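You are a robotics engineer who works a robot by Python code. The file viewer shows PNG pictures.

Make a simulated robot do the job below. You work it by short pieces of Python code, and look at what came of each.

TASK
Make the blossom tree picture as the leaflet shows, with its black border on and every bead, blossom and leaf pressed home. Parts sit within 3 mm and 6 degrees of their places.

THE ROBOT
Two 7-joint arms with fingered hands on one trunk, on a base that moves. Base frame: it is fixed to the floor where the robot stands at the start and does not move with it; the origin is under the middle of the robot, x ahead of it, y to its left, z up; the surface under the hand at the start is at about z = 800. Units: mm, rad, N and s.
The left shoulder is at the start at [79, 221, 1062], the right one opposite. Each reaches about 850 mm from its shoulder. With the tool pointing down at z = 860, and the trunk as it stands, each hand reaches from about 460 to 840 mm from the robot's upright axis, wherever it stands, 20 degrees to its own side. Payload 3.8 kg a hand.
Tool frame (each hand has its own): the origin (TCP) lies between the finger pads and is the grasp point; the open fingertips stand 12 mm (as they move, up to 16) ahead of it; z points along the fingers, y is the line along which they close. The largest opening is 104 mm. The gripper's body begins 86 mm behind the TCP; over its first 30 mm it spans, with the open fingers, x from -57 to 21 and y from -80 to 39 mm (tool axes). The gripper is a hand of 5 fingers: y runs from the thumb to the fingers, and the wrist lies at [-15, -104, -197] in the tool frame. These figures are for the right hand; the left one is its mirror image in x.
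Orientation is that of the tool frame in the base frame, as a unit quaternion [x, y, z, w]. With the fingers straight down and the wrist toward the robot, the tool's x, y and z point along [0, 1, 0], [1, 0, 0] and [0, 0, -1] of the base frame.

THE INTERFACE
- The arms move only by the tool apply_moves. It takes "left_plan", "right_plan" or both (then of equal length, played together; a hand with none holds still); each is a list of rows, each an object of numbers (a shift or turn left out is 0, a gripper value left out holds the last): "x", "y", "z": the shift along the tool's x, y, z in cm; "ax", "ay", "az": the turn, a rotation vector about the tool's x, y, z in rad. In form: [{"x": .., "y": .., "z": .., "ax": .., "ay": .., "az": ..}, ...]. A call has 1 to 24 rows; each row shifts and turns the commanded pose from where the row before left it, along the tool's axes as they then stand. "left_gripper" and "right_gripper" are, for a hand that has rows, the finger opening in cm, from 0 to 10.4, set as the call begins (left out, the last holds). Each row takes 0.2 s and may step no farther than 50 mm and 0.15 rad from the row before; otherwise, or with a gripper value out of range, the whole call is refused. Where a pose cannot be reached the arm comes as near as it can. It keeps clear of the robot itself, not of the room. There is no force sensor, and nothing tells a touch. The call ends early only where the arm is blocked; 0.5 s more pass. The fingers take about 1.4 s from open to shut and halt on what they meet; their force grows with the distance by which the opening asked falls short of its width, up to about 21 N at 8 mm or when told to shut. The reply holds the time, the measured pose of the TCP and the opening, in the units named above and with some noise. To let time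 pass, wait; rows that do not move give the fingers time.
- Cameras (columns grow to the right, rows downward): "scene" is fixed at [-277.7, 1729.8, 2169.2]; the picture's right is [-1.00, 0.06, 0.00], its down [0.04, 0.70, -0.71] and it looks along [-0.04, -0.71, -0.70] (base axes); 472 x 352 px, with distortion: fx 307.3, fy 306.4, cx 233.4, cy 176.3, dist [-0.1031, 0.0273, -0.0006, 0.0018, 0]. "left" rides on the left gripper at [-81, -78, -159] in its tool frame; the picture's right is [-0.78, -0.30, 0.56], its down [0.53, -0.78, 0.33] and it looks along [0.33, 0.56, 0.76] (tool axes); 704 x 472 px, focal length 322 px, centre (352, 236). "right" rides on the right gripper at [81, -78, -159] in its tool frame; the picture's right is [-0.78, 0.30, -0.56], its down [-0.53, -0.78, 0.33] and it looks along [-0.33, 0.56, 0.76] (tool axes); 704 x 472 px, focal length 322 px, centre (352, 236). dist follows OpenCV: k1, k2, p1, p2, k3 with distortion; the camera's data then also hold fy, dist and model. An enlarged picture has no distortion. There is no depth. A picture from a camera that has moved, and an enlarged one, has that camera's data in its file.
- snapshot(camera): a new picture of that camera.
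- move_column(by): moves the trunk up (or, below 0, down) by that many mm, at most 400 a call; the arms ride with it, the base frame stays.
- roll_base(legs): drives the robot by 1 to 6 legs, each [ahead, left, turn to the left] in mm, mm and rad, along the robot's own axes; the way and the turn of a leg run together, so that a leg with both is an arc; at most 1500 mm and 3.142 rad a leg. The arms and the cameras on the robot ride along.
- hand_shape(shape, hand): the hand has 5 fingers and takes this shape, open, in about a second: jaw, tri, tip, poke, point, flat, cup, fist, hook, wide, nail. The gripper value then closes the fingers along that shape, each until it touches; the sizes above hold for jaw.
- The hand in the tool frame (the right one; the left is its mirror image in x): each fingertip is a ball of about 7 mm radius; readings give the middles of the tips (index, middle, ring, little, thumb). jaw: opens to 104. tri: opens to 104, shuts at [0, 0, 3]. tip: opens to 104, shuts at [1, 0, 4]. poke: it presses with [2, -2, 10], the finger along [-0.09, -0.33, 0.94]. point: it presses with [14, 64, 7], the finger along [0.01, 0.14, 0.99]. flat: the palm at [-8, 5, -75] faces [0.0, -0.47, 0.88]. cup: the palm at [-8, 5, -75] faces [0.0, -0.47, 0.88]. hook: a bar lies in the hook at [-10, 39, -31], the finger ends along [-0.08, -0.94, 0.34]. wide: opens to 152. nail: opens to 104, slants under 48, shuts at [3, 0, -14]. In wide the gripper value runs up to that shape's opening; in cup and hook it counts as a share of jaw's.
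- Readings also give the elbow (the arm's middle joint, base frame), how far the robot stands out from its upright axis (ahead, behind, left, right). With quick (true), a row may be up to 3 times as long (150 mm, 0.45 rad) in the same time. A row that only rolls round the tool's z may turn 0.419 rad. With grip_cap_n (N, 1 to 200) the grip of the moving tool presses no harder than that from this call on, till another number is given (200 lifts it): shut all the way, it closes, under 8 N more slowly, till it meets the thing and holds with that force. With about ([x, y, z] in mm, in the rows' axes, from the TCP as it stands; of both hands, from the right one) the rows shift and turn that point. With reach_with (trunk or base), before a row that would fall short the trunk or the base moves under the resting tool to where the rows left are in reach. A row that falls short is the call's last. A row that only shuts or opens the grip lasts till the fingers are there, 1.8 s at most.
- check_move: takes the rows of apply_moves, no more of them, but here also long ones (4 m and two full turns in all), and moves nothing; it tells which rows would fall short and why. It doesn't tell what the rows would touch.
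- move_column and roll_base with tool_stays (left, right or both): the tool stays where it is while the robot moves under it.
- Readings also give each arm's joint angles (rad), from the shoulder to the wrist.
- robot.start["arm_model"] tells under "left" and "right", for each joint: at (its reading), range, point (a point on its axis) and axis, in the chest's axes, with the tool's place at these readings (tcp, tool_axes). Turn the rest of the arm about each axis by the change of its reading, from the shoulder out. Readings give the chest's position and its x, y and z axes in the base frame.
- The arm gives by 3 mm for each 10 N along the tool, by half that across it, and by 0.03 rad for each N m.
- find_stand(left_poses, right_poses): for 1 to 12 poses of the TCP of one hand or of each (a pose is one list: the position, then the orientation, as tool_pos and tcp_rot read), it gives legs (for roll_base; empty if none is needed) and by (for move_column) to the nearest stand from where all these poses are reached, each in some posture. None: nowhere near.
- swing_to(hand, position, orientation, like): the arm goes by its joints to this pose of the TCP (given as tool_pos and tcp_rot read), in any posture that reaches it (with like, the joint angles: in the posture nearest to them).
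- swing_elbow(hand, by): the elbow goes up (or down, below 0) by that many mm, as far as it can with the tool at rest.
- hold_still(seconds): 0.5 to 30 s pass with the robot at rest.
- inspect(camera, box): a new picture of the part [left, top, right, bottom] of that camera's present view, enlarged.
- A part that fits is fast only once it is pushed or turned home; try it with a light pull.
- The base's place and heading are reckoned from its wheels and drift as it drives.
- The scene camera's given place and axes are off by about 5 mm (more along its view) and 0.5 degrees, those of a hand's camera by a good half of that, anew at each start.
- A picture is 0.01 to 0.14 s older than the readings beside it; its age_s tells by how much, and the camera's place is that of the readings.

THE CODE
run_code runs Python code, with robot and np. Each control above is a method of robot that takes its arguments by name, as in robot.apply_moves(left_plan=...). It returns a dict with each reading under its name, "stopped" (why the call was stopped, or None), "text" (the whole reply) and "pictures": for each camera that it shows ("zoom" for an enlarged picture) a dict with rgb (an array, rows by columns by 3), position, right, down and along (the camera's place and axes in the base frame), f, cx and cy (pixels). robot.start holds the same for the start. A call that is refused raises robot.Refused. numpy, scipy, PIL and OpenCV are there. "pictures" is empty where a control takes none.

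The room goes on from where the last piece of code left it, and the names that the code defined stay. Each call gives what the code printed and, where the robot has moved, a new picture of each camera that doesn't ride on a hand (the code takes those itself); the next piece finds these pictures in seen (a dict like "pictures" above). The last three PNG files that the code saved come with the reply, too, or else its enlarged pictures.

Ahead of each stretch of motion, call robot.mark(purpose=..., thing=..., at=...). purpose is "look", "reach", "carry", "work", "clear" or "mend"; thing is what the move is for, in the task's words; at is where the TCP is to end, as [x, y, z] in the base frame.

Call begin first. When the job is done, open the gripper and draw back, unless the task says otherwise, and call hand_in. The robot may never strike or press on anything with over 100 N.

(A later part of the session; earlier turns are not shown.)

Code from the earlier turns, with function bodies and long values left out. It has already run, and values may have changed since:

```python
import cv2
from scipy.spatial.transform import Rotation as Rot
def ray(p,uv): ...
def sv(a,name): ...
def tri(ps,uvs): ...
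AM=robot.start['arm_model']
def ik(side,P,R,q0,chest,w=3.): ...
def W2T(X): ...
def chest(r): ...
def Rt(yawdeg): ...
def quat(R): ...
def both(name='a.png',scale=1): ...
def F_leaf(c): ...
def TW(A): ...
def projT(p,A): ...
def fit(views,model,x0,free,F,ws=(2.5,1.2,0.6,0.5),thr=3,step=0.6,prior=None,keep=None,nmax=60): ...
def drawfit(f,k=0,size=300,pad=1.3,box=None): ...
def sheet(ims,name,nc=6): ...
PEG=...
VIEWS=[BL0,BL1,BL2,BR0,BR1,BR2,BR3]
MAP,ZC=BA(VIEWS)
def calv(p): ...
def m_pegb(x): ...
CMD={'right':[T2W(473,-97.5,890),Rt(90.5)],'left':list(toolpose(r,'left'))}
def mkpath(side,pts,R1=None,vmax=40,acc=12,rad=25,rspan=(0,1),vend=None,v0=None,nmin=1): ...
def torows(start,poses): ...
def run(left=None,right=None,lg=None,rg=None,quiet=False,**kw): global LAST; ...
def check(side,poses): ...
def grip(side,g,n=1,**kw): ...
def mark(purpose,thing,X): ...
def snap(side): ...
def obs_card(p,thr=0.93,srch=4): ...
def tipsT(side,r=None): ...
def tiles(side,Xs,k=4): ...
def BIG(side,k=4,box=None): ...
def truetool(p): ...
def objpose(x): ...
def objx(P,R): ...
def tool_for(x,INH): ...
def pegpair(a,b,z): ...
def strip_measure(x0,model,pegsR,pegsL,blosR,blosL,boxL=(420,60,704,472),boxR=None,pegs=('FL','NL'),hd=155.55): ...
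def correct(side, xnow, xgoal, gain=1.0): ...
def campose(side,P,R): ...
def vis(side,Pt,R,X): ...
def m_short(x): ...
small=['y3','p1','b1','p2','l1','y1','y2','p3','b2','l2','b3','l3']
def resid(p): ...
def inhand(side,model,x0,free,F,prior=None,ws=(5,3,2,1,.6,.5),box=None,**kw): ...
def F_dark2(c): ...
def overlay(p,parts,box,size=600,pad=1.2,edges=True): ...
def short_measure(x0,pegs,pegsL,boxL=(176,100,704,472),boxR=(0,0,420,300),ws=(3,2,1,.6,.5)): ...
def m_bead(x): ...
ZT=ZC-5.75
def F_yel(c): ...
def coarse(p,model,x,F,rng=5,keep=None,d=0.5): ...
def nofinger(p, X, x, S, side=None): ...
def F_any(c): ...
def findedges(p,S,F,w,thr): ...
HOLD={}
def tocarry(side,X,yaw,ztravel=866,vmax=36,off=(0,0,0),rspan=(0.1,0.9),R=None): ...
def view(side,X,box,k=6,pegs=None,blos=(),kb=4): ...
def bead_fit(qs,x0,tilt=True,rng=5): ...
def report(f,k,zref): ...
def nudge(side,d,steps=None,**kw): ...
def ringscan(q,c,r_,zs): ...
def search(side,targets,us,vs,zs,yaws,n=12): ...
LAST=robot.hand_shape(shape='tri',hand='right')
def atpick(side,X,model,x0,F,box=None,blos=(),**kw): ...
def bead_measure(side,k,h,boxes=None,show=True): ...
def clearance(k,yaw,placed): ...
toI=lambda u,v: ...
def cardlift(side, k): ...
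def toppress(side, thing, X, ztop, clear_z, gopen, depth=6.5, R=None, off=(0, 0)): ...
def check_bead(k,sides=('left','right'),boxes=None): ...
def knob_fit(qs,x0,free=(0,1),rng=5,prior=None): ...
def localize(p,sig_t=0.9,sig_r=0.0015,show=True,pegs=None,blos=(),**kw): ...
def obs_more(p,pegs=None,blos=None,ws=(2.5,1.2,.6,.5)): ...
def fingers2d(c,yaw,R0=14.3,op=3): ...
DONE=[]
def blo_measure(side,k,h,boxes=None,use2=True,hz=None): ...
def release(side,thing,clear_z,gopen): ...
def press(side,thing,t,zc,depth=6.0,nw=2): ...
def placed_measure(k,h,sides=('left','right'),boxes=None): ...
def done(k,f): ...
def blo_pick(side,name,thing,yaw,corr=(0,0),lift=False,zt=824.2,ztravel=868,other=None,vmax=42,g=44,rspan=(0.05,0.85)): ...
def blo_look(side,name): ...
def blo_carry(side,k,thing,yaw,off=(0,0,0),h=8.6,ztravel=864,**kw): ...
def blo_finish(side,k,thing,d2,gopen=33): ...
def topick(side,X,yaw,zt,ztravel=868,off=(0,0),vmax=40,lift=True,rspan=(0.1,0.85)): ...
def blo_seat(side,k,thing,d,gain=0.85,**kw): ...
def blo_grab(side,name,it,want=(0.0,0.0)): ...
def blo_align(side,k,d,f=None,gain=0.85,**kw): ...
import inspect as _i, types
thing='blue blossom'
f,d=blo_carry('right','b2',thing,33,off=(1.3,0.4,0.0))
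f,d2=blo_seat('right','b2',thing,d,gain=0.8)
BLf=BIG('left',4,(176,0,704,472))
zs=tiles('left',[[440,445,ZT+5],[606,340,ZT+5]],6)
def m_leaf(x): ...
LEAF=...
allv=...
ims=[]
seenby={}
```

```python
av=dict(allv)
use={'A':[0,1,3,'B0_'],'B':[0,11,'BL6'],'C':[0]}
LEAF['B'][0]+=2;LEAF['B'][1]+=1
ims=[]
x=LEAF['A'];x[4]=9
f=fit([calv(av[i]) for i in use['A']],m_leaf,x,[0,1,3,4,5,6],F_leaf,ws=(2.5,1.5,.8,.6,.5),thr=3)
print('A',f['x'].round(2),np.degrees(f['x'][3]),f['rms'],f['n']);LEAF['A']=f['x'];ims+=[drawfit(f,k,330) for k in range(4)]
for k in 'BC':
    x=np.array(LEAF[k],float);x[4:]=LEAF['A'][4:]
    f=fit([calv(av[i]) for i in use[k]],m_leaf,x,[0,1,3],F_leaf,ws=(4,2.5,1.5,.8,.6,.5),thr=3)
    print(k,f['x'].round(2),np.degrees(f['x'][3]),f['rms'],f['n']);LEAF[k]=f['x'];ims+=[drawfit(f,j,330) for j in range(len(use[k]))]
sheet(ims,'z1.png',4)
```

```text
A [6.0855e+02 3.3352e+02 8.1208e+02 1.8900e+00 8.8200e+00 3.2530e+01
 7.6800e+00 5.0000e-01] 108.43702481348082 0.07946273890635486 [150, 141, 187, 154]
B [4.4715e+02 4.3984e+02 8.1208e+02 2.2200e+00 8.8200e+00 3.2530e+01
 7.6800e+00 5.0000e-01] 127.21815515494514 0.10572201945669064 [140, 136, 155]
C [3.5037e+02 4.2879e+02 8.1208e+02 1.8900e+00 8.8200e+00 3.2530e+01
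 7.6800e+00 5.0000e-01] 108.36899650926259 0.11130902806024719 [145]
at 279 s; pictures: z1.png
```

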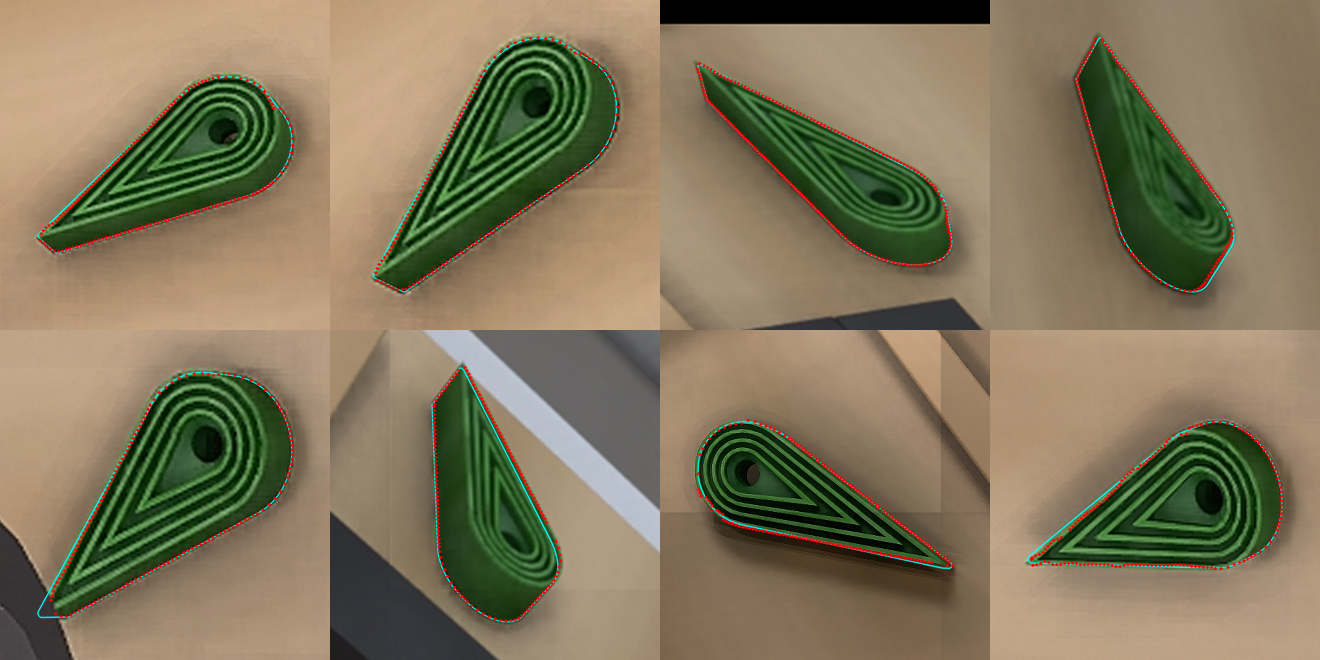

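```python
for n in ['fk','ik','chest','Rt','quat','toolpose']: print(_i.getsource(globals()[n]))
print(LAST['text'])
for j in AM['left']['joints'] if 'joints' in AM['left'] else AM['left'].items(): print(j)
sv(np.zeros((8,8,3),np.uint8),'a.png')
```

```text
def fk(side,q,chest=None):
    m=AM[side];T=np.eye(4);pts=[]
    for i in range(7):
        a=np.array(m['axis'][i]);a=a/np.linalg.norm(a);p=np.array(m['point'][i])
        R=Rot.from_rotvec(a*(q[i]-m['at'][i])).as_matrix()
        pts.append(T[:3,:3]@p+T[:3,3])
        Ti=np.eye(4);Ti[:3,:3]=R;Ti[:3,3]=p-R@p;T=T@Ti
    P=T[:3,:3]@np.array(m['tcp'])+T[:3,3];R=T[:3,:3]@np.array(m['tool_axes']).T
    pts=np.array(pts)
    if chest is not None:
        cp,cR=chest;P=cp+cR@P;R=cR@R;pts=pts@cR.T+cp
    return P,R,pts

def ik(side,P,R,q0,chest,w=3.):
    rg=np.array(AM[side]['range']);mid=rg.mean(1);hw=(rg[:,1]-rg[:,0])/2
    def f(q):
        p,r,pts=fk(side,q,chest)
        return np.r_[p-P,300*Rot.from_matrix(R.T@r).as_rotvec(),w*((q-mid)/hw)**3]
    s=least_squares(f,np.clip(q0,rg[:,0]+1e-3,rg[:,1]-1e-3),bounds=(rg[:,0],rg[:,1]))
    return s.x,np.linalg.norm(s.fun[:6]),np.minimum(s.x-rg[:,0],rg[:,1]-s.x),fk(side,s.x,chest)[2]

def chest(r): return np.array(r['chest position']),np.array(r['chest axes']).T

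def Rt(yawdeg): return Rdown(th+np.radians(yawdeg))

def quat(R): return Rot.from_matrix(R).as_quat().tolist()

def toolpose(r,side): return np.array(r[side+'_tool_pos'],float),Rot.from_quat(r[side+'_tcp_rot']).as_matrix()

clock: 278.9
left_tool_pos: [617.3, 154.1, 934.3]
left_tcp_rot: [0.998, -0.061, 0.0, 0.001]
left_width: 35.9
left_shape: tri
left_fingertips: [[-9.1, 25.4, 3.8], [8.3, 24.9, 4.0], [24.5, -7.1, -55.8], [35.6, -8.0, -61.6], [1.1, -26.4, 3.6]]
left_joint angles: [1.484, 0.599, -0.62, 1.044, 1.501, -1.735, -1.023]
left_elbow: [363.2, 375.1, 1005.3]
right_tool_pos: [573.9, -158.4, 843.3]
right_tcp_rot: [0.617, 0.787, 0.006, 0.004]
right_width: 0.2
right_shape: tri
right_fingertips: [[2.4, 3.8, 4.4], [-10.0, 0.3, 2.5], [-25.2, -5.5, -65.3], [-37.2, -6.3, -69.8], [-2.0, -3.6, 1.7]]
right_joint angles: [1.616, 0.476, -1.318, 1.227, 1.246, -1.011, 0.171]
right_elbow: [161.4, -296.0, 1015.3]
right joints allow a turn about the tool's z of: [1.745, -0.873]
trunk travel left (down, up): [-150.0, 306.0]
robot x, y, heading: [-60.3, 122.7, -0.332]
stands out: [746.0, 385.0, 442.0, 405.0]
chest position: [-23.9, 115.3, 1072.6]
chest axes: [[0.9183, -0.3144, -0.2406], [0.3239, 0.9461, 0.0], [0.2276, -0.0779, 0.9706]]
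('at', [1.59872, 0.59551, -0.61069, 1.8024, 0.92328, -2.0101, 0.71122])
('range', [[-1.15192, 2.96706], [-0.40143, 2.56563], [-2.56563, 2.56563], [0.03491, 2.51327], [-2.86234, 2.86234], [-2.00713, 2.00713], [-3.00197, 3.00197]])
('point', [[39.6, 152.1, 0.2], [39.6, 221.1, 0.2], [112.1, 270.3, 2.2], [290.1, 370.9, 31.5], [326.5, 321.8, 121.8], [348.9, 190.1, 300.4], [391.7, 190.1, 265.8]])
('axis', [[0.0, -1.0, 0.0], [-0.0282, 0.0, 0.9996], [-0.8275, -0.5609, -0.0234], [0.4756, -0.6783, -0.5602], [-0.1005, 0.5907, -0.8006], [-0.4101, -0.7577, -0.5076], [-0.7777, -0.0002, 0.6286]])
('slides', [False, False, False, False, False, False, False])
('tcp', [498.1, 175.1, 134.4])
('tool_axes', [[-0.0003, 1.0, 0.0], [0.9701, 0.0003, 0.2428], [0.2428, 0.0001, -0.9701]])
at 279 s; pictures: a.png
```

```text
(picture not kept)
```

```python
CHn=chest(LAST);qL=np.array(LAST['left_joint angles'])
def sweep(side,X,q0,y0,y1,step=10,tilt=None):
    out=[];q=q0.copy()
    for y in np.arange(y0,y1+np.sign(y1-y0)*.1,np.sign(y1-y0)*step):
        R=Rt(y) if tilt is None else Rt(y)@Rot.from_rotvec(tilt).as_matrix()
        q,e,m,pts=ik(side,TW(X),R,q,CHn)
        out.append((y,e,m.min(),q.copy(),W2T(pts[3]),W2T(pts[5])))
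    return out
for k in 'ABC':
    X=[*LEAF[k][:2],ZT-7]
    print(k)
    for o in sweep('left',X,qL,-70,-180): print('  ',o[0],round(o[1],1),round(o[2],2),o[3].round(2),o[4].round(),o[5].round())
for k in ('l1','l3'):
    X=[*PEG[k][:2],ZC-7]
    print(k)
    for o in sweep('left',X,qL,-60,90,15): print('  ',o[0],round(o[1],1),round(o[2],2),o[3].round(2),o[4].round(),o[5].round())
sv(np.zeros((8,8,3),np.uint8),'a.png')
```

```text
A
   -70.0 0.5 0.26 [ 1.6   0.3  -0.82  0.3   1.49 -1.4  -1.36] [ 261.  388. 1024.] [ 586.  437. 1002.]
   -80.0 14.5 0.16 [ 1.64  0.26 -0.82  0.2   1.5  -1.48 -1.55] [ 265.  376. 1035.] [ 588.  436. 1004.]
   -90.0 28.7 0.16 [ 1.65  0.25 -0.88  0.19  1.54 -1.55 -1.69] [ 266.  374. 1036.] [ 588.  432. 1006.]
   -100.0 42.3 0.16 [ 1.66  0.25 -0.93  0.19  1.57 -1.62 -1.82] [ 266.  371. 1037.] [ 590.  426. 1009.]
   -110.0 54.9 0.16 [ 1.67  0.24 -0.99  0.19  1.6  -1.69 -1.96] [ 267.  367. 1039.] [ 591.  418. 1011.]
   -120.0 66.2 0.16 [ 1.68  0.22 -1.06  0.19  1.61 -1.75 -2.1 ] [ 268.  363. 1040.] [ 593.  407. 1014.]
   -130.0 75.9 0.16 [ 1.7   0.21 -1.13  0.19  1.63 -1.81 -2.24] [ 269.  357. 1041.] [ 595.  395. 1017.]
   -140.0 83.8 0.15 [ 1.71  0.19 -1.21  0.19  1.62 -1.86 -2.39] [ 269.  351. 1043.] [ 596.  382. 1020.]
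   -150.0 89.6 0.11 [ 1.72  0.17 -1.29  0.19  1.63 -1.9  -2.55] [ 270.  344. 1044.] [ 598.  367. 1022.]
   -160.0 93.3 0.07 [ 1.73  0.14 -1.38  0.19  1.62 -1.94 -2.71] [ 271.  336. 1044.] [ 599.  351. 1023.]
   -170.0 94.6 0.05 [ 1.74  0.12 -1.49  0.19  1.62 -1.96 -2.88] [ 271.  328. 1044.] [ 599.  335. 1023.]
   -180.0 94.0 0.0 [ 1.74  0.12 -1.53  0.25  1.58 -1.97 -3.  ] [ 271.  328. 1044.] [ 599.  316. 1023.]
B
   -70.0 0.0 0.7 [ 1.12  1.14 -0.82  1.46  1.85 -1.31 -1.08] [ 99. 579. 989.] [ 426.  543. 1002.]
   -80.0 0.0 0.61 [ 1.25  1.1  -0.95  1.36  1.92 -1.4  -1.27] [116. 573. 996.] [ 444.  545. 1002.]
   -90.0 0.0 0.51 [ 1.37  1.06 -1.09  1.26  1.98 -1.5  -1.44] [ 133.  564. 1004.] [ 462.  544. 1002.]
   -100.0 0.0 0.42 [ 1.47  1.   -1.21  1.17  2.02 -1.59 -1.61] [ 151.  554. 1012.] [ 480.  540. 1002.]
   -110.0 0.0 0.33 [ 1.56  0.94 -1.33  1.07  2.05 -1.68 -1.78] [ 168.  542. 1021.] [ 497.  533. 1002.]
   -120.0 0.0 0.25 [ 1.63  0.88 -1.44  0.99  2.07 -1.76 -1.95] [ 184.  528. 1029.] [ 512.  523. 1002.]
   -130.0 0.0 0.18 [ 1.68  0.81 -1.53  0.92  2.08 -1.83 -2.12] [ 198.  515. 1036.] [ 526.  510. 1002.]
   -140.0 0.1 0.11 [ 1.73  0.75 -1.62  0.86  2.07 -1.89 -2.29] [ 210.  501. 1042.] [ 537.  495. 1002.]
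   -150.0 0.1 0.07 [ 1.76  0.7  -1.69  0.83  2.05 -1.94 -2.45] [ 219.  489. 1047.] [ 545.  479. 1002.]
   -160.0 0.1 0.03 [ 1.79  0.66 -1.76  0.82  2.01 -1.97 -2.6 ] [ 225.  480. 1052.] [ 550.  461. 1002.]
   -170.0 0.1 0.01 [ 1.82  0.64 -1.82  0.84  1.97 -1.99 -2.75] [ 229.  474. 1057.] [ 553.  443. 1002.]
   -180.0 0.1 0.01 [ 1.84  0.63 -1.87  0.89  1.92 -2.   -2.89] [ 231.  471. 1062.] [ 551.  425. 1002.]
C
   -70.0 0.0 0.63 [ 0.26  1.34 -0.05  1.89  1.87 -1.22 -0.99] [  8. 607. 997.] [ 329.  532. 1002.]
   -80.0 0.0 0.7 [ 0.55  1.36 -0.35  1.81  1.95 -1.3  -1.17] [  26.  606. 1004.] [ 347.  534. 1002.]
   -90.0 0.0 0.63 [ 0.88  1.36 -0.7   1.74  2.02 -1.38 -1.33] [  44.  604. 1012.] [ 365.  533. 1002.]
   -100.0 0.0 0.54 [ 1.15  1.33 -0.98  1.68  2.06 -1.46 -1.49] [  62.  600. 1018.] [ 383.  529. 1002.]
   -110.0 0.0 0.46 [ 1.34  1.28 -1.17  1.62  2.08 -1.55 -1.63] [  80.  595. 1024.] [ 400.  522. 1002.]
   -120.0 0.0 0.38 [ 1.48  1.23 -1.33  1.57  2.09 -1.63 -1.77] [  97.  589. 1029.] [ 416.  512. 1002.]
   -130.0 0.0 0.31 [ 1.59  1.18 -1.45  1.53  2.1  -1.7  -1.91] [ 112.  582. 1036.] [ 429.  499. 1002.]
   -140.0 0.0 0.24 [ 1.68  1.14 -1.56  1.51  2.09 -1.76 -2.05] [ 126.  575. 1043.] [ 440.  484. 1002.]
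   -150.0 0.0 0.19 [ 1.75  1.09 -1.66  1.49  2.07 -1.81 -2.19] [ 138.  568. 1051.] [ 448.  468. 1002.]
   -160.0 0.0 0.15 [ 1.81  1.05 -1.74  1.49  2.05 -1.86 -2.33] [ 149.  561. 1058.] [ 454.  450. 1002.]
   -170.0 0.0 0.12 [ 1.87  1.01 -1.81  1.5   2.01 -1.89 -2.46] [ 157.  555. 1065.] [ 456.  432. 1002.]
   -180.0 0.0 0.1 [ 1.91  0.98 -1.87  1.53  1.96 -1.91 -2.59] [ 163.  550. 1072.] [ 455.  414. 1002.]
l1
   -60.0 0.0 0.93 [ 1.41  0.59 -1.19  1.56  1.34 -1.07 -0.18] [220. 462. 972.] [ 447.  226. 1008.]
   -45.0 0.0 0.85 [ 1.42  0.61 -1.24  1.66  1.13 -1.07  0.22] [217. 468. 975.] [ 423.  213. 1008.]
   -30.0 0.0 0.78 [ 1.46  0.61 -1.31  1.73  0.95 -1.12  0.61] [221. 466. 983.] [ 404.  194. 1008.]
   -15.0 0.0 0.76 [ 1.54  0.58 -1.4   1.76  0.83 -1.23  0.97] [230. 458. 997.] [ 390.  170. 1008.]
   0.0 0.0 0.66 [ 1.64  0.52 -1.52  1.74  0.8  -1.35  1.3 ] [ 242.  442. 1017.] [ 382.  143. 1008.]
   15.0 0.0 0.54 [ 1.75  0.43 -1.65  1.69  0.85 -1.46  1.59] [ 255.  418. 1043.] [ 382.  116. 1008.]
   30.0 0.0 0.45 [ 1.85  0.32 -1.76  1.6   0.97 -1.55  1.86] [ 264.  388. 1067.] [ 389.   89. 1008.]
   45.0 0.0 0.38 [ 1.91  0.21 -1.85  1.48  1.12 -1.63  2.08] [ 269.  357. 1084.] [ 402.   65. 1008.]
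   60.0 0.0 0.31 [ 1.95  0.1  -1.91  1.33  1.28 -1.7   2.25] [ 270.  326. 1092.] [ 421.   46. 1008.]
   75.0 0.0 0.24 [ 1.95  0.01 -1.95  1.15  1.42 -1.77  2.4 ] [ 269.  297. 1091.] [ 445.   31. 1008.]
   90.0 0.0 0.15 [ 1.91 -0.08 -1.96  0.94  1.53 -1.85  2.53] [ 266.  271. 1081.] [ 471.   24. 1008.]
l3
   -60.0 0.0 0.69 [ 1.42  0.56 -1.29  1.82  1.16 -1.07  0.17] [224. 453. 971.] [ 369.  160. 1008.]
   -45.0 0.0 0.62 [ 1.46  0.56 -1.36  1.9   0.97 -1.12  0.56] [227. 452. 978.] [ 345.  146. 1008.]
   -30.0 0.0 0.58 [ 1.54  0.52 -1.45  1.93  0.83 -1.22  0.93] [236. 444. 994.] [ 325.  127. 1008.]
   -15.0 0.0 0.58 [ 1.65  0.46 -1.57  1.93  0.79 -1.34  1.28] [ 249.  427. 1018.] [ 311.  103. 1008.]
   0.0 0.0 0.55 [ 1.77  0.37 -1.69  1.89  0.84 -1.45  1.61] [ 260.  401. 1048.] [ 304.   77. 1008.]
   15.0 0.0 0.47 [ 1.88  0.26 -1.79  1.82  0.96 -1.54  1.89] [ 267.  369. 1077.] [ 304.   49. 1008.]
   30.0 0.0 0.4 [ 1.96  0.14 -1.87  1.72  1.12 -1.61  2.13] [ 269.  337. 1099.] [ 310.   23. 1008.]
   45.0 0.0 0.34 [ 2.01  0.04 -1.92  1.59  1.29 -1.67  2.33] [ 267.  306. 1111.] [ 3.240e+02 -1.000e+00  1.008e+03]
   60.0 0.0 0.28 [ 2.03 -0.05 -1.95  1.45  1.45 -1.73  2.49] [ 264.  281. 1114.] [ 343.  -21. 1008.]
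   75.0 0.0 0.21 [ 2.02 -0.13 -1.98  1.29  1.6  -1.79  2.64] [ 261.  259. 1111.] [ 367.  -35. 1008.]
   90.0 0.1 0.15 [ 2.   -0.19 -2.    1.13  1.72 -1.85  2.79] [ 258.  242. 1102.] [ 393.  -43. 1008.]
at 279 s; pictures: a.png
```

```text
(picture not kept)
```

```python
def pose7(X,yaw): return [*map(float,TW(X)),*quat(Rt(yaw))]
for yw in (-147,-135,-120):
    print(yw,robot.find_stand(left_poses=[pose7([*LEAF['A'][:2],ZT-7],yw),pose7([*PEG['l2'][:2],ZC-7],yw+137)])['text'])
    P0_,R0__=CMD['left']
    rows=torows(CMD['left'],[(TW([*LEAF['A'][:2],ZT-7]),Rt(yw))])
    print(robot.check_move(left_plan=rows)['text'])
sv(np.zeros((8,8,3),np.uint8),'a.png')
```

```text
-147 legs: [[75.0, 75.0, 0.0], [0.0, 0.0, -0.524]]
by: -100.0
left hand would fall short: row 1 (row 1: the arm is stretched; short by 102.0 mm and 0.803 rad; no clear posture reaches the last pose from here; it does with the base 100.0 mm ahead and 0.0 to the left and the trunk moved by -150.0; with reach_with the robot looks for a place from which the rows are in reach)
left fingertips at the last pose, as now bent (base frame): [[657.0, 121.0, 801.0], [661.0, 104.0, 801.0], [696.0, 96.0, 861.0], [700.0, 86.0, 867.0], [710.0, 125.0, 802.0]]
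-135 legs: [[75.0, 75.0, 0.0], [0.0, 0.0, -0.524]]
by: -100.0
left hand would fall short: row 1 (row 1: the arm is stretched; short by 96.0 mm and 0.646 rad; no clear posture reaches the last pose from here; it does with the base 100.0 mm ahead and 0.0 to the left and the trunk moved by -150.0; with reach_with the robot looks for a place from which the rows are in reach)
left fingertips at the last pose, as now bent (base frame): [[657.0, 116.0, 801.0], [665.0, 100.0, 801.0], [701.0, 99.0, 861.0], [706.0, 90.0, 867.0], [708.0, 131.0, 802.0]]
-120 legs: [[75.0, 75.0, 0.0], [0.0, 0.0, -0.524]]
by: -100.0
left hand would fall short: row 1 (row 1: the arm is stretched; short by 87.0 mm and 0.419 rad; no clear posture reaches the last pose from here; it does with the base 100.0 mm ahead and 0.0 to the left and the trunk moved by -150.0; with reach_with the robot looks for a place from which the rows are in reach)
left fingertips at the last pose, as now bent (base frame): [[659.0, 109.0, 801.0], [671.0, 96.0, 801.0], [705.0, 105.0, 861.0], [713.0, 97.0, 867.0], [704.0, 137.0, 802.0]]
at 279 s; pictures: scene, a.png
```

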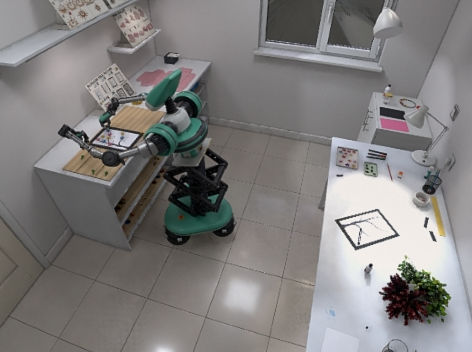

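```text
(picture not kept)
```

```python
qR=np.array(LAST['right_joint angles']);res_=[]
T3=[[*PEG[k][:2],ZC+8] for k in('l1','l2','l3')]
for u_ in range(440,621,20):
  for v_ in range(-150,-39,20):
    for z_ in (870,890,910):
      for yw in range(0,91,15):
        m=[vis('right',[u_,v_,z_],Rt(yw),X) for X in T3]
        if min(a for a,_ in m)<35: continue
        cp=W2T(campose('right',TW([u_,v_,z_]),Rt(yw))['position']);an=[]
        for X,yl in zip(T3,(-17,20,-13)):
            cl=W2T(campose('left',TW(np.array(X)-[0,0,12]),Rt(yl))['position']);a=cp-X;b=cl-X
            an.append(np.degrees(np.arccos(a@b/np.linalg.norm(a)/np.linalg.norm(b))))
        res_.append((min(an),u_,v_,z_,yw,np.round(an),np.round([a for a,_ in m]),np.round([d for _,d in m]),cp.round()))
res_.sort(key=lambda t:-t[0])
for r_ in res_[:8]+[r for r in res_ if r[1]<=560 and r[2]>=-110][:10]:
    q,e,m,pts=ik('right',TW(r_[1:4]),Rt(r_[4]),qR,CHn);print(r_[1:],round(e,1),m.min().round(2))
sv(np.zeros((8,8,3),np.uint8),'a.png')
```

```text
(540, -150, 870, 90, array([47., 23., 50.]), array([62., 83., 36.]), array([411., 372., 357.]), array([ 459., -228., 1028.])) 0.0 0.42
(440, -150, 870, 75, array([36., 22., 34.]), array([78., 57., 79.]), array([416., 387., 341.]), array([ 341., -205., 1028.])) 0.0 0.68
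(520, -150, 870, 90, array([45., 22., 47.]), array([75., 67., 52.]), array([413., 375., 355.]), array([ 439., -228., 1028.])) 0.0 0.46
(620, -50, 890, 90, array([49., 22., 57.]), array([ 68., 114.,  36.]), array([344., 306., 320.]), array([ 539., -128., 1048.])) 28.0 0.16
(560, -150, 890, 90, array([47., 22., 50.]), array([63., 92., 38.]), array([421., 381., 372.]), array([ 479., -228., 1048.])) 0.1 0.35
(440, -150, 870, 60, array([33., 21., 30.]), array([38., 82., 57.]), array([399., 372., 323.]), array([ 330., -177., 1028.])) 0.0 0.75
(500, -150, 870, 90, array([43., 21., 45.]), array([87., 52., 67.]), array([416., 379., 354.]), array([ 419., -228., 1028.])) 0.0 0.49
(480, -150, 870, 90, array([42., 21., 42.]), array([74., 37., 81.]), array([420., 384., 354.]), array([ 399., -228., 1028.])) 0.0 0.51
(440, -110, 870, 45, array([26., 20., 21.]), array([38., 87., 91.]), array([350., 330., 276.]), array([ 327., -108., 1028.])) 0.0 0.59
(440, -110, 870, 60, array([29., 20., 25.]), array([67., 72., 95.]), array([369., 346., 294.]), array([ 330., -137., 1028.])) 0.0 0.71
(560, -110, 870, 90, array([47., 20., 51.]), array([67., 85., 39.]), array([376., 337., 330.]), array([ 479., -188., 1028.])) 0.0 0.43
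(440, -90, 870, 60, array([27., 20., 23.]), array([ 83.,  56., 115.]), array([355., 334., 281.]), array([ 330., -117., 1028.])) 0.0 0.69
(440, -70, 870, 60, array([25., 20., 20.]), array([ 94.,  40., 114.]), array([341., 322., 269.]), array([ 330.,  -97., 1028.])) 0.0 0.68
(540, -110, 870, 90, array([45., 19., 48.]), array([80., 65., 56.]), array([377., 339., 326.]), array([ 459., -188., 1028.])) 0.0 0.47
(460, -70, 870, 45, array([22., 19., 19.]), array([ 72.,  95., 140.]), array([315., 298., 248.]), array([ 347.,  -68., 1028.])) 0.0 0.65
(460, -90, 870, 30, array([21., 18., 19.]), array([ 38.,  92., 115.]), array([307., 291., 242.]), array([ 351.,  -59., 1028.])) 0.0 0.57
(440, -110, 890, 45, array([24., 18., 20.]), array([ 55., 101., 109.]), array([362., 343., 291.]), array([ 327., -108., 1048.])) 0.0 0.6
(440, -70, 890, 60, array([23., 18., 19.]), array([ 89.,  39., 112.]), array([353., 335., 284.]), array([ 330.,  -97., 1048.])) 0.0 0.68
at 279 s; pictures: a.png
```

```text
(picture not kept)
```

```python
ROBS=([515,-120,878],76)
print([vis('right',ROBS[0],Rt(ROBS[1]),X) for X in T3])
NP=np.array([-2.5,0,-14.5])   # left nail pinch point in the tool
def leaf_target(x,yaw,along=1.0,corr=(0,0),zt=ZT-7.7+4.5):
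    p=np.array(x[:2])+along*np.array([np.cos(x[3]),np.sin(x[3])])+corr
    t=W2T(TW([p[0],p[1],0])-Rt(yaw)@np.array([NP[0],NP[1],0]));t[2]=zt;return t
tg=leaf_target(LEAF['A'],8.4)
plL=mkpath('left',[[tg[0],tg[1],852],tg],Rt(8.4),vmax=30,acc=8,v0=6,vend=3,rad=25,rspan=(0,0.75))
c=W2T(CMD['right'][0])
plR=mkpath('right',[[c[0],c[1],880],ROBS[0]],Rt(ROBS[1]),vmax=35,acc=8,v0=12,vend=4,rad=22,rspan=(0.15,1))
print(len(plL),len(plR),check('left',plL)[0],check('right',plR)[0])
mark('reach','green leaf',tg)
LAST=robot.hand_shape(shape='nail',hand='left');print(LAST['left_fingertips'],LAST['left_width'])
run(left=plL,right=plR,lg=32)
LAST=robot.hand_shape(shape='poke',hand='right');print(LAST['right_fingertips'],LAST['left_fingertips'])
both()
```

```text
[(np.float64(64.78680418481471), np.float64(376.8698465200467)), (86.60487365566728, np.float64(343.57836735612767)), (np.float64(61.90800063686319), np.float64(318.0290113889527))]
18 10 every row is in reach every row is in reach
[[-1.2, 56.7, 3.2], [9.3, -3.4, -43.8], [24.5, -7.1, -55.8], [35.6, -8.0, -61.6], [0.3, -59.3, 1.9]] 102.2
left t=283.8 T=[606.6  338.32 806.9 ] err=[-1.27  1.38 -1.98] rot_err(mrad)=[ 1.   1.7 -1.9] w=32.1 stop=None n 18
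right t=283.8 T=[ 514.71 -120.92  878.2 ] err=[-0.29 -0.92  0.2 ] rot_err(mrad)=[1.9 2.1 2. ] w=0.2 stop=None n 18
[[2.7, 4.2, 4.1], [-8.7, -3.8, -42.2], [-25.0, -7.2, -49.0], [-38.7, -7.6, -55.2], [11.4, 1.2, -36.0]] [[-1.9, 23.0, -13.8], [8.3, -3.6, -47.1], [24.7, -7.1, -55.1], [35.6, -8.0, -61.6], [-0.8, -24.0, -14.7]]
at 285 s; pictures: scene, a.png
```

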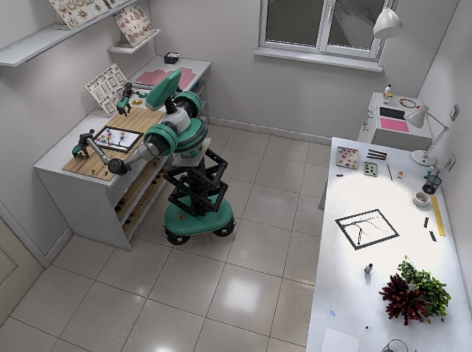

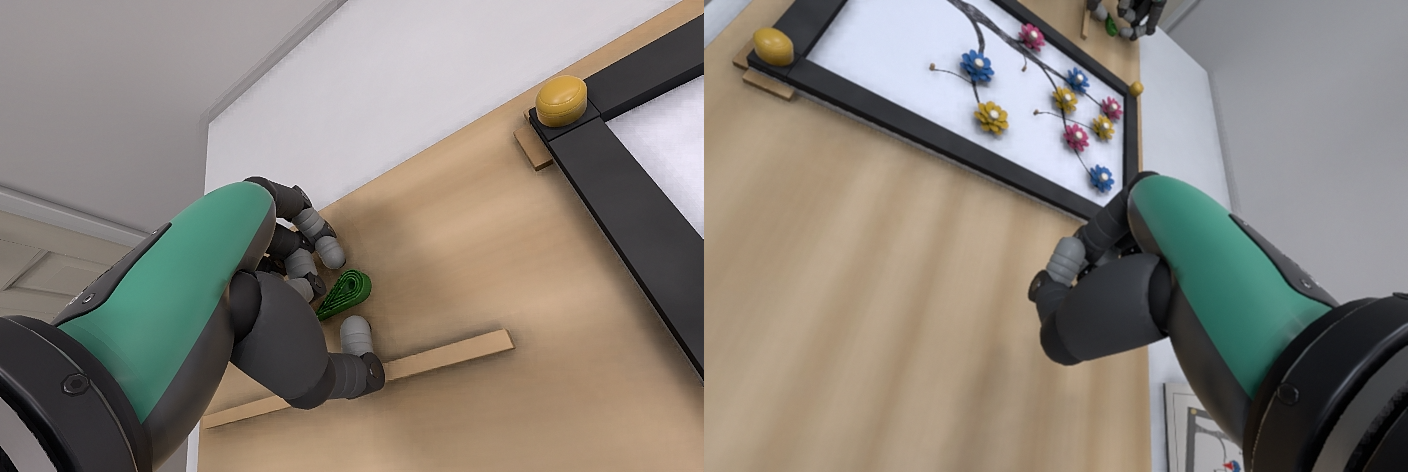

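```python
ALLB=['@'+j for j in DONE];LP=['l1','l2','l3']
def leaf_fit(qs,x0,free=(0,1,3),ws=(2.5,1.5,.8,.6,.5),keep=None,prior=None,model=None):
    return fit(qs,model or m_leaf,x0,list(free),F_leaf,ws=ws,thr=3,keep=keep,prior=prior)
def hole(x,z=None,r=2.4):
    an=np.linspace(0,2*np.pi,24,endpoint=False);return np.c_[x[0]+r*np.cos(an),x[1]+r*np.sin(an),np.full(24,x[2]+x[6] if z is None else z)]
B=BIG('left',4);localize(B,pegs=LP,blos=ALLB);Pt,Rt_=truetool(B)
z=tiles('left',[[*LEAF['A'][:2],ZT+5]],6)[0];z['dv']=B['dv'];qz=calv(z)
Br=BIG('right',4);localize(Br,pegs=LP,blos=ALLB)
zr=tiles('right',[[595,335,ZT+12]],6)[0];zr['dv']=Br['dv'];qr=calv(zr)
f=leaf_fit([qz],LEAF['A']);x=f['x'];print(x[:3].round(2),np.degrees(x[3]),f['rms'],f['n'])
f2=leaf_fit([qz],x,free=(0,1,2,3),ws=(.8,.6,.5));print(f2['x'][:3].round(2),np.degrees(f2['x'][3]),f2['rms'])
print('TCP',W2T(Pt).round(2),'over tray',Pt[2]-ZT,'hole in tool',(Rt_.T@(TW([x[0],x[1],ZT])-Pt)).round(2))
im=overlay(qz,m_leaf(x)+[hole(x),hole(x,ZT)],m_leaf(x)[0],472,1.3)
sv(np.hstack([qz['rgb'],im]),'z1.png');sv(cv2.resize(qr['rgb'],None,fx=1.5,fy=1.5,interpolation=cv2.INTER_CUBIC),'z2.png')
```

```text
no marks
right loc n 18 [-2.7 -1.1  0. ] [-0.16  0.73  0.63] rms 0.047
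[608.92 333.91 812.08] 108.1425554030464 0.036794814673537415 [110]
[607.22 331.79 816.57] 108.2586737182355 0.0552846529437265
TCP [606.28 338.71 807.95] over tray -4.129774574336466 hole in tool [-5.12  1.92 -4.14]
at 285 s; pictures: z1.png, z2.png
```

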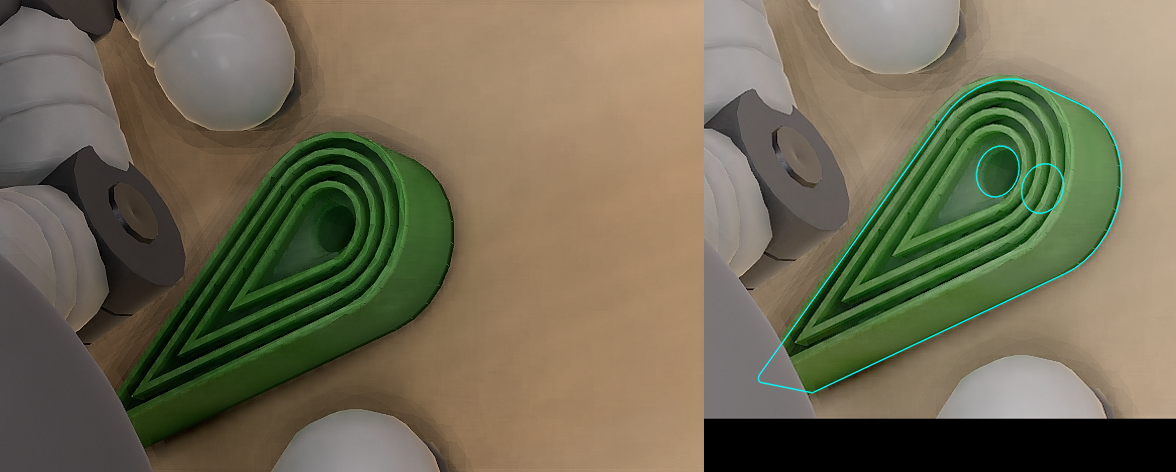

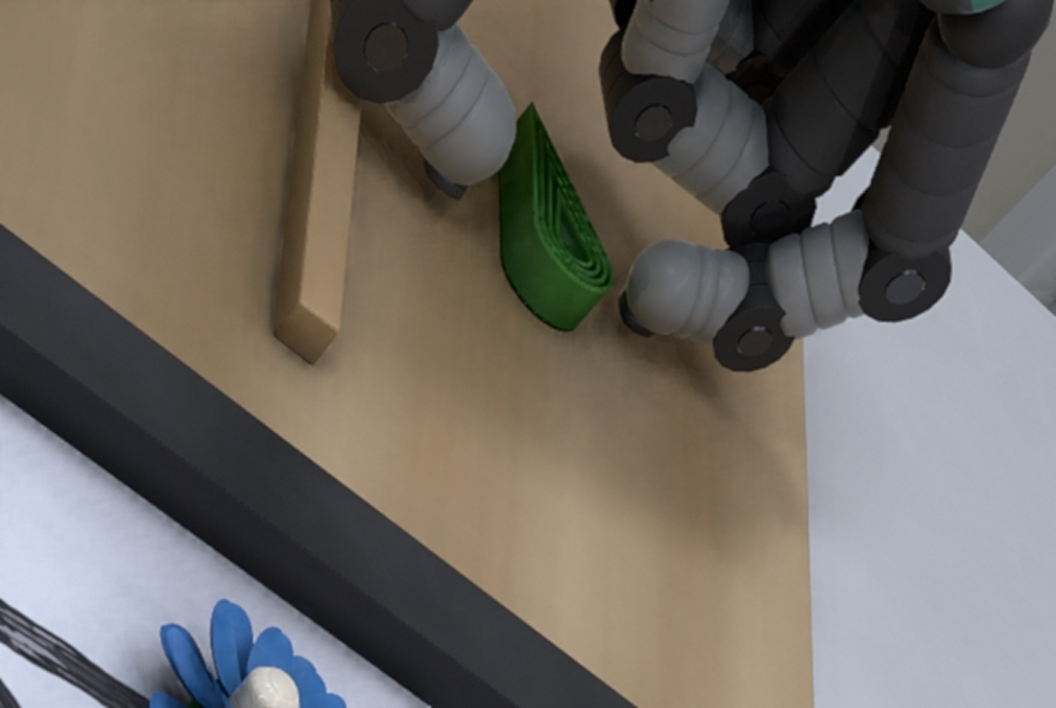

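```python
def onplane(q,uv,P0,n):
    d=ray(q,np.array(uv,float));t=((P0-q['position'])@n)/(d@n);return q['position']+t*d
for nm,uv,xx in (('idx DIP',(755,340),-9),('idx PIP',(905,286),-9),('th IP',(385,47),-9),('idx ball',(668,282),-2),('th ball',(472,140),-1),('idx nail',(635,322),-2),('th nail',(455,190),-1)):
    Xw=onplane(qr,np.array(uv)/1.5,Pt+Rt_@np.array([xx,0,0]),Rt_[:,0]);print(nm,(Rt_.T@(Xw-Pt)).round(1))
ff=leaf_fit([qz,qr],x,free=(0,1,2,3,4,6),ws=(.8,.6,.5));print(ff['x'].round(2),np.degrees(ff['x'][3]),ff['rms'],ff['n'])
sheet([drawfit(ff,k,500) for k in range(2)],'z1.png')
```

```text
idx DIP [ -9.   37.1 -19. ]
idx PIP [ -9.   51.5 -39.9]
th IP [ -9.  -48.  -21.3]
idx ball [ -2.   21.1 -15.1]
th ball [ -1.  -22.9 -14.3]
idx nail [-2.  21.4 -6.8]
th nail [ -1.  -19.8  -6.6]
[6.0950e+02 3.3494e+02 8.1130e+02 1.9000e+00 9.2400e+00 3.2530e+01
 8.0500e+00 5.0000e-01] 108.73671426488843 0.05619704223565652 [130, 107]
at 285 s; pictures: z1.png
```

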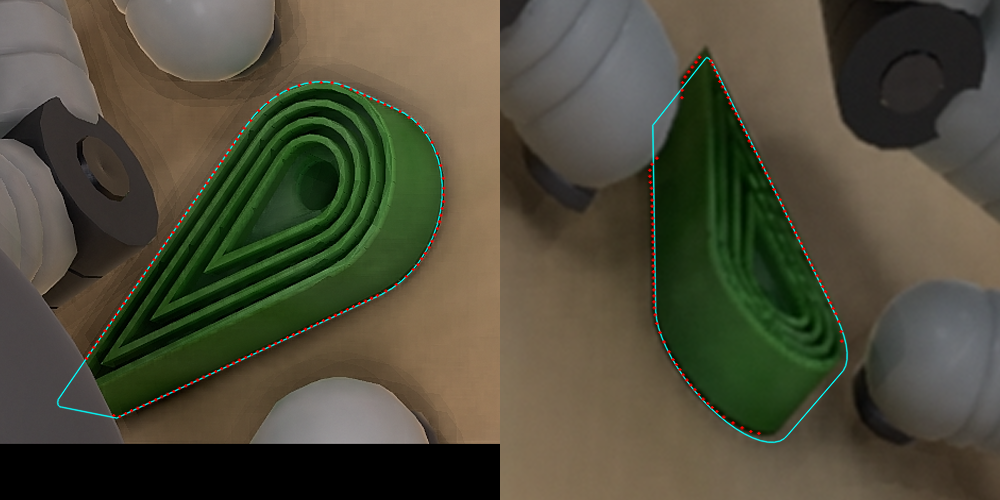

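```python
LSZ=[9.1,33.0,8.0,0.5]
for k in LEAF: LEAF[k][4:]=LSZ
Pc,Rc=CMD['left'];d=np.array([-3.4,4.6,0])
pl=[(Pc+Rc@(d*s+[0,0,z_]),Rc) for s,z_ in((0.9,1.6),(1,3.4),(1,4.2),(1,4.2))]
run(left=pl,lg=0,grip_cap_n=5)
def leaf_held(side,x0,other=True,show='z1.png'):
    oth='right' if side=='left' else 'left'
    B=BIG(side,4);localize(B,pegs=LP,blos=ALLB);Pt,R_=truetool(B)
    z=tiles(side,[[*x0[:2],x0[2]+5]],6)[0];z['dv']=B['dv'];q=calv(z)
    best=None
    for da in(-8,0,8):
        x=np.array(x0,float);x[3]+=np.radians(da);x,e=coarse(q,m_leaf,x,F_leaf,5)
        f=leaf_fit([q],x)
        if f and(best is None or f['inl']>best['inl']): best=f
    x=best['x'];h=R_.T@(TW(x[:3])-Pt);yaw=np.degrees(np.arctan2(*W2T(R_[:,1])[[1,0]]))
    print('leaf',x[:3].round(2),'heading',np.degrees(x[3]).round(1),'rel',((np.degrees(x[3])-yaw+180)%360-180).round(1),'rms',round(best['rms'],3),'inl',round(best['inl'],2),'in tool',h.round(2),'TCP',W2T(Pt).round(2),LAST[side+'_fingertips'])
    sv(np.hstack([q['rgb'],drawfit(best,0,472)]),show)
    return x,h,(np.degrees(x[3])-yaw+180)%360-180
x0=LEAF['A'].copy();x0[0]+=2.5
x,h,rel_=leaf_held('left',x0)
zr=tiles('right',[[595,335,ZT+12]],6)[0];sv(zr['rgb'],'z2.png')
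```

```text
left t=286.7 T=[611.44 334.7  804.6 ] err=[-1.48  0.45 -0.08] rot_err(mrad)=[1.  1.7 0.9] w=14.4 stop=None n 4
no marks
leaf [609.66 333.56 812.08] heading 108.5 rel 100.2 rms 0.033 inl 0.54 in tool [-1.21 -2.68 -8.33] TCP [612.12 335.15 803.75] [[-3.1, 12.8, -14.5], [8.8, -4.5, -49.0], [25.2, -7.2, -57.1], [37.1, -8.3, -62.6], [-3.2, -15.7, -15.3]]
at 287 s; pictures: scene, z1.png, z2.png
```

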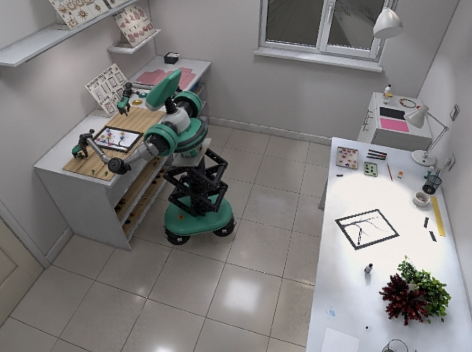

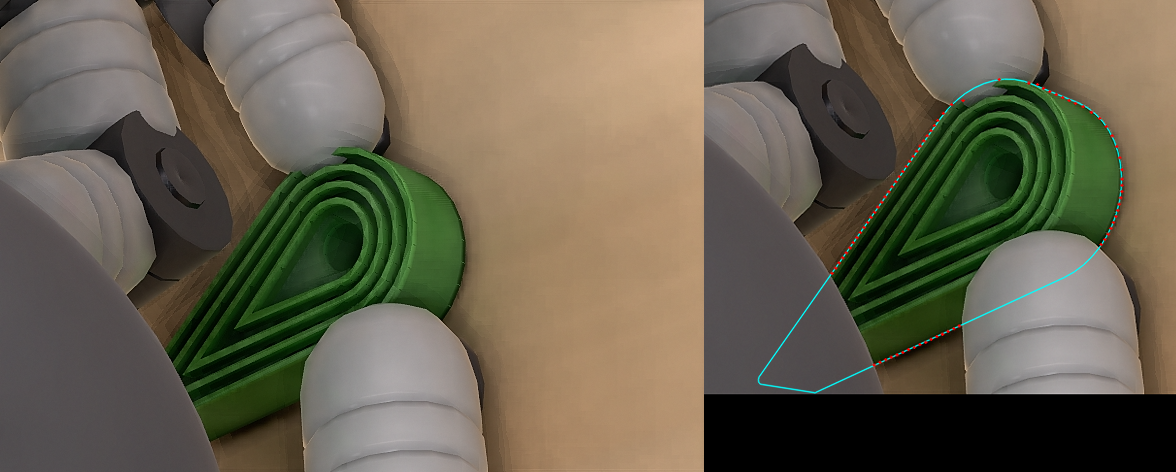

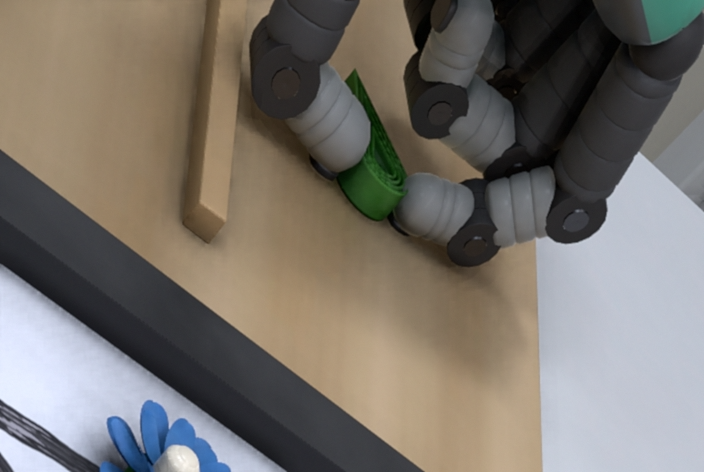

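```python
HOLD['left']=h.copy();RELH=rel_
thing='green leaf'
tgt=W2T(TW([*PEG['l2'][:2],ZC+8.8])-Rt(20)@HOLD['left'])
mark('carry',thing,tgt)
nudge('left',[0,0,0],steps=[4,12,20])
def m_leaf3(x):
    # m_leaf with tilts: x[8] about the leaf's long axis, x[9] tail up
    P_=m_leaf([0,0,0,0,*x[4:8]])[0]
    R=Rot.from_euler('z',x[3]).as_matrix()@Rot.from_rotvec([x[8],-x[9],0]).as_matrix()
    return [P_@R.T+np.array(x[:3])]
def caps(side,Pt,R_):
    tp=np.array(LAST[side+'_fingertips']);C=[]
    if LAST[side+'_shape']=='nail':
        C=[(tp[0],tp[0]+[0,15,-4.5],8.8),(tp[0]+[0,15,-4.5],tp[0]+[0,30,-26],9),(tp[4],tp[4]+[0,-25,-7],10),(tp[4]+[0,-25,-7],tp[4]+[0,-35,-40],12)]
    return [(W2T(Pt+R_@a),W2T(Pt+R_@b),r) for a,b,r in C]
def mkkeep(C):
    def keep(p,A,x,S):
        o=W2T(p['position']);ok=np.ones(len(A),bool);d=A-o;L=np.linalg.norm(d,axis=1);d=d/L[:,None]
        for a,b,r in C:
            for t in np.linspace(0,1,8):
                c=a+(b-a)*t-o;s=d@c;ok&=~((np.linalg.norm(c-d*s[:,None],axis=1)<r+0.3)&(s<L+r*0.6))
        return ok
    return keep
def leaf_two(x0,hand='left',sides=('left','right'),free=(0,1,2,3,8,9),rng=4,boxes={},pegs=None,show='z1.png',extra=[]):
    qs=[];TT={}
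    for s in sides:
        B=BIG(s,4,boxes.get(s));localize(B,pegs=LP if pegs is None else pegs,blos=ALLB);TT[s]=truetool(B)
        c=np.array([x0[0]+8*np.cos(x0[3]),x0[1]+8*np.sin(x0[3]),x0[2]+4])
        z=tiles(s,[c],6)[0];z['dv']=B['dv'];qs.append(calv(z))
    x0=np.r_[np.array(x0,float),0,0][:10];keep=None
    if hand:
        Pt,R_=TT[hand];x0[:3]=W2T(Pt+R_@HOLD[hand]);x0[3]=np.arctan2(*W2T(R_[:,1])[[1,0]])+np.radians(RELH);keep=mkkeep(caps(hand,Pt,R_))
    fs=[]
    for q in qs:
        x,e=coarse(q,m_leaf3,x0,F_leaf,rng,keep=keep);f=leaf_fit([q],x,keep=keep,model=m_leaf3,ws=(1.5,.8,.6,.5));fs.append(f)
        if f: print('  ',q['side'],'alone',f['x'][:3].round(2),np.degrees(f['x'][3]).round(1),'rms',round(f['rms'],3),f['n'])
    x=fs[0]['x'].copy()
    if len(qs)>1:
        X3,miss=tri(qs,[projT(q,f_['x'][:3]) for q,f_ in zip(qs,fs)]);x[:3]=W2T(X3)
        f=leaf_fit(qs,x,free=free,keep=keep,model=m_leaf3,ws=(1,.7,.5),prior={8:0.05,9:0.05} if 8 in free else None)
    else: f=fs[0];miss=0
    x=f['x'];print('leaf',x[:2].round(2),'bottom over card',(x[2]-ZC).round(2),'heading',((np.degrees(x[3])+180)%360-180).round(1),'tilts',np.degrees(x[8:]).round(1),'rms',round(f['rms'],3),f['n'],'miss',np.round(miss,2))
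    if hand: print('in tool',(R_.T@(TW(x[:3])-Pt)).round(2),'TCP',W2T(Pt).round(2),LAST[hand+'_fingertips'])
    sheet([np.vstack([drawfit(f,k,420,1.6),overlay(qs[k],[hole(x)]+list(extra),m_leaf3(x)[0],420,1.6)]) for k in range(len(qs))],show)
    return x
x=leaf_two([*x[:2],ZT+20,*x[3:8]])
```

```text
left t=287.8 T=[611.41 335.43 824.2 ] err=[-1.51  1.18 -0.48] rot_err(mrad)=[ 1.   1.7 -1.9] w=13.0 stop=None n 3
no marks
right loc n 18 [-2.8 -0.7  0.1] [-0.17  0.69  0.62] rms 0.047
   left alone [611.46 333.3  832.09] 109.8 rms 0.022 [69]
   right alone [609.7  333.26 832.09] 108.8 rms 0.059 [49]
leaf [611.58 333.59] bottom over card 13.72 heading 109.6 tilts [ 2.4 -0.3] rms 0.049 [66, 36] miss [0.82 0.82]
in tool [-1.58 -1.42 -7.8 ] TCP [612.75 335.36 823.75] [[-3.6, 13.1, -13.9], [8.7, -3.1, -57.3], [25.0, -4.8, -62.8], [37.1, -5.6, -69.1], [-2.7, -15.5, -15.1]]
at 288 s; pictures: scene, z1.png
```

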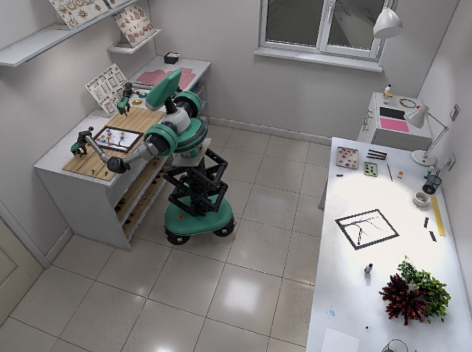

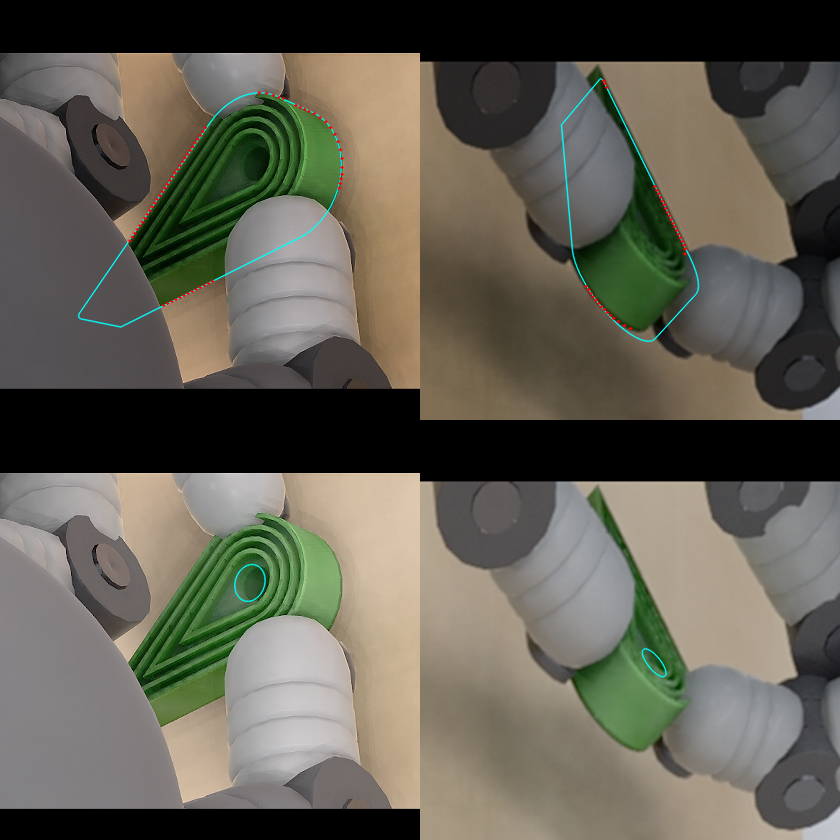

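```python
HOLD['left']=np.array([-1.5,-1.6,-8.0]);RELH=101
def leaf_carry(k,yaw,off=(0,0,0),h=9.0,ztravel=848,rspan=(0.0,0.88),vmax=38):
    pl,tg=tocarry('left',[*PEG[k][:2],ZC+h],yaw,ztravel=ztravel,off=off,vmax=vmax,rspan=rspan)
    ck=check('left',pl)[0];assert ck.startswith('every'),ck
    mark('carry','green leaf',tg);run(left=pl)
    return leaf_at(k,h)
def leaf_at(k,h):
    x=leaf_two([*PEG[k][:2],ZC+h,np.radians(toyaw('left')+RELH),*LSZ],pegs=[j for j in LP if j!=k],extra=m_pegb([*PEG[k][:2],ZC,6,1.9]))
    d=np.array([*(x[:2]-PEG[k][:2]),x[2]-ZC]);print('hole-peg',d.round(2));return x,d
def toyaw(side): return np.degrees(np.arctan2(*W2T(CMD[side][1][:,1])[[1,0]]))
x,d=leaf_carry('l2',20,off=(0.3,0,0.5))
both()
```

```text
left t=290.9 T=[511.62  80.34 817.1 ] err=[ 2.02 -1.   -2.23] rot_err(mrad)=[ 3.5  2.7 -3.3] w=13.3 stop=None n 14
left loc n 7 [ 0.4 -0.4 -1.8] [-0.33 -0.16 -1.55] rms 0.024
right loc n 10 [-2.3 -0.9  0. ] [-0.07  0.83  0.63] rms 0.036
   left alone [509.47  79.57 827.26] 120.3 rms 0.023 [66]
   right alone [509.11  78.29 827.26] 119.5 rms 0.089 [100]
leaf [509.75  80.32] bottom over card 8.12 heading 119.5 tilts [ 1.3 -0.8] rms 0.064 [63, 92] miss [0.01 0.01]
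in tool [-0.89 -1.02 -6.69] TCP [510.41  81.52 819.26] [[-3.8, 12.4, -13.5], [8.7, -3.1, -57.3], [25.0, -4.8, -62.8], [37.1, -5.6, -69.1], [-2.7, -15.5, -15.1]]
hole-peg [1.45 0.94 8.12]
at 291 s; pictures: scene, z1.png, a.png
```

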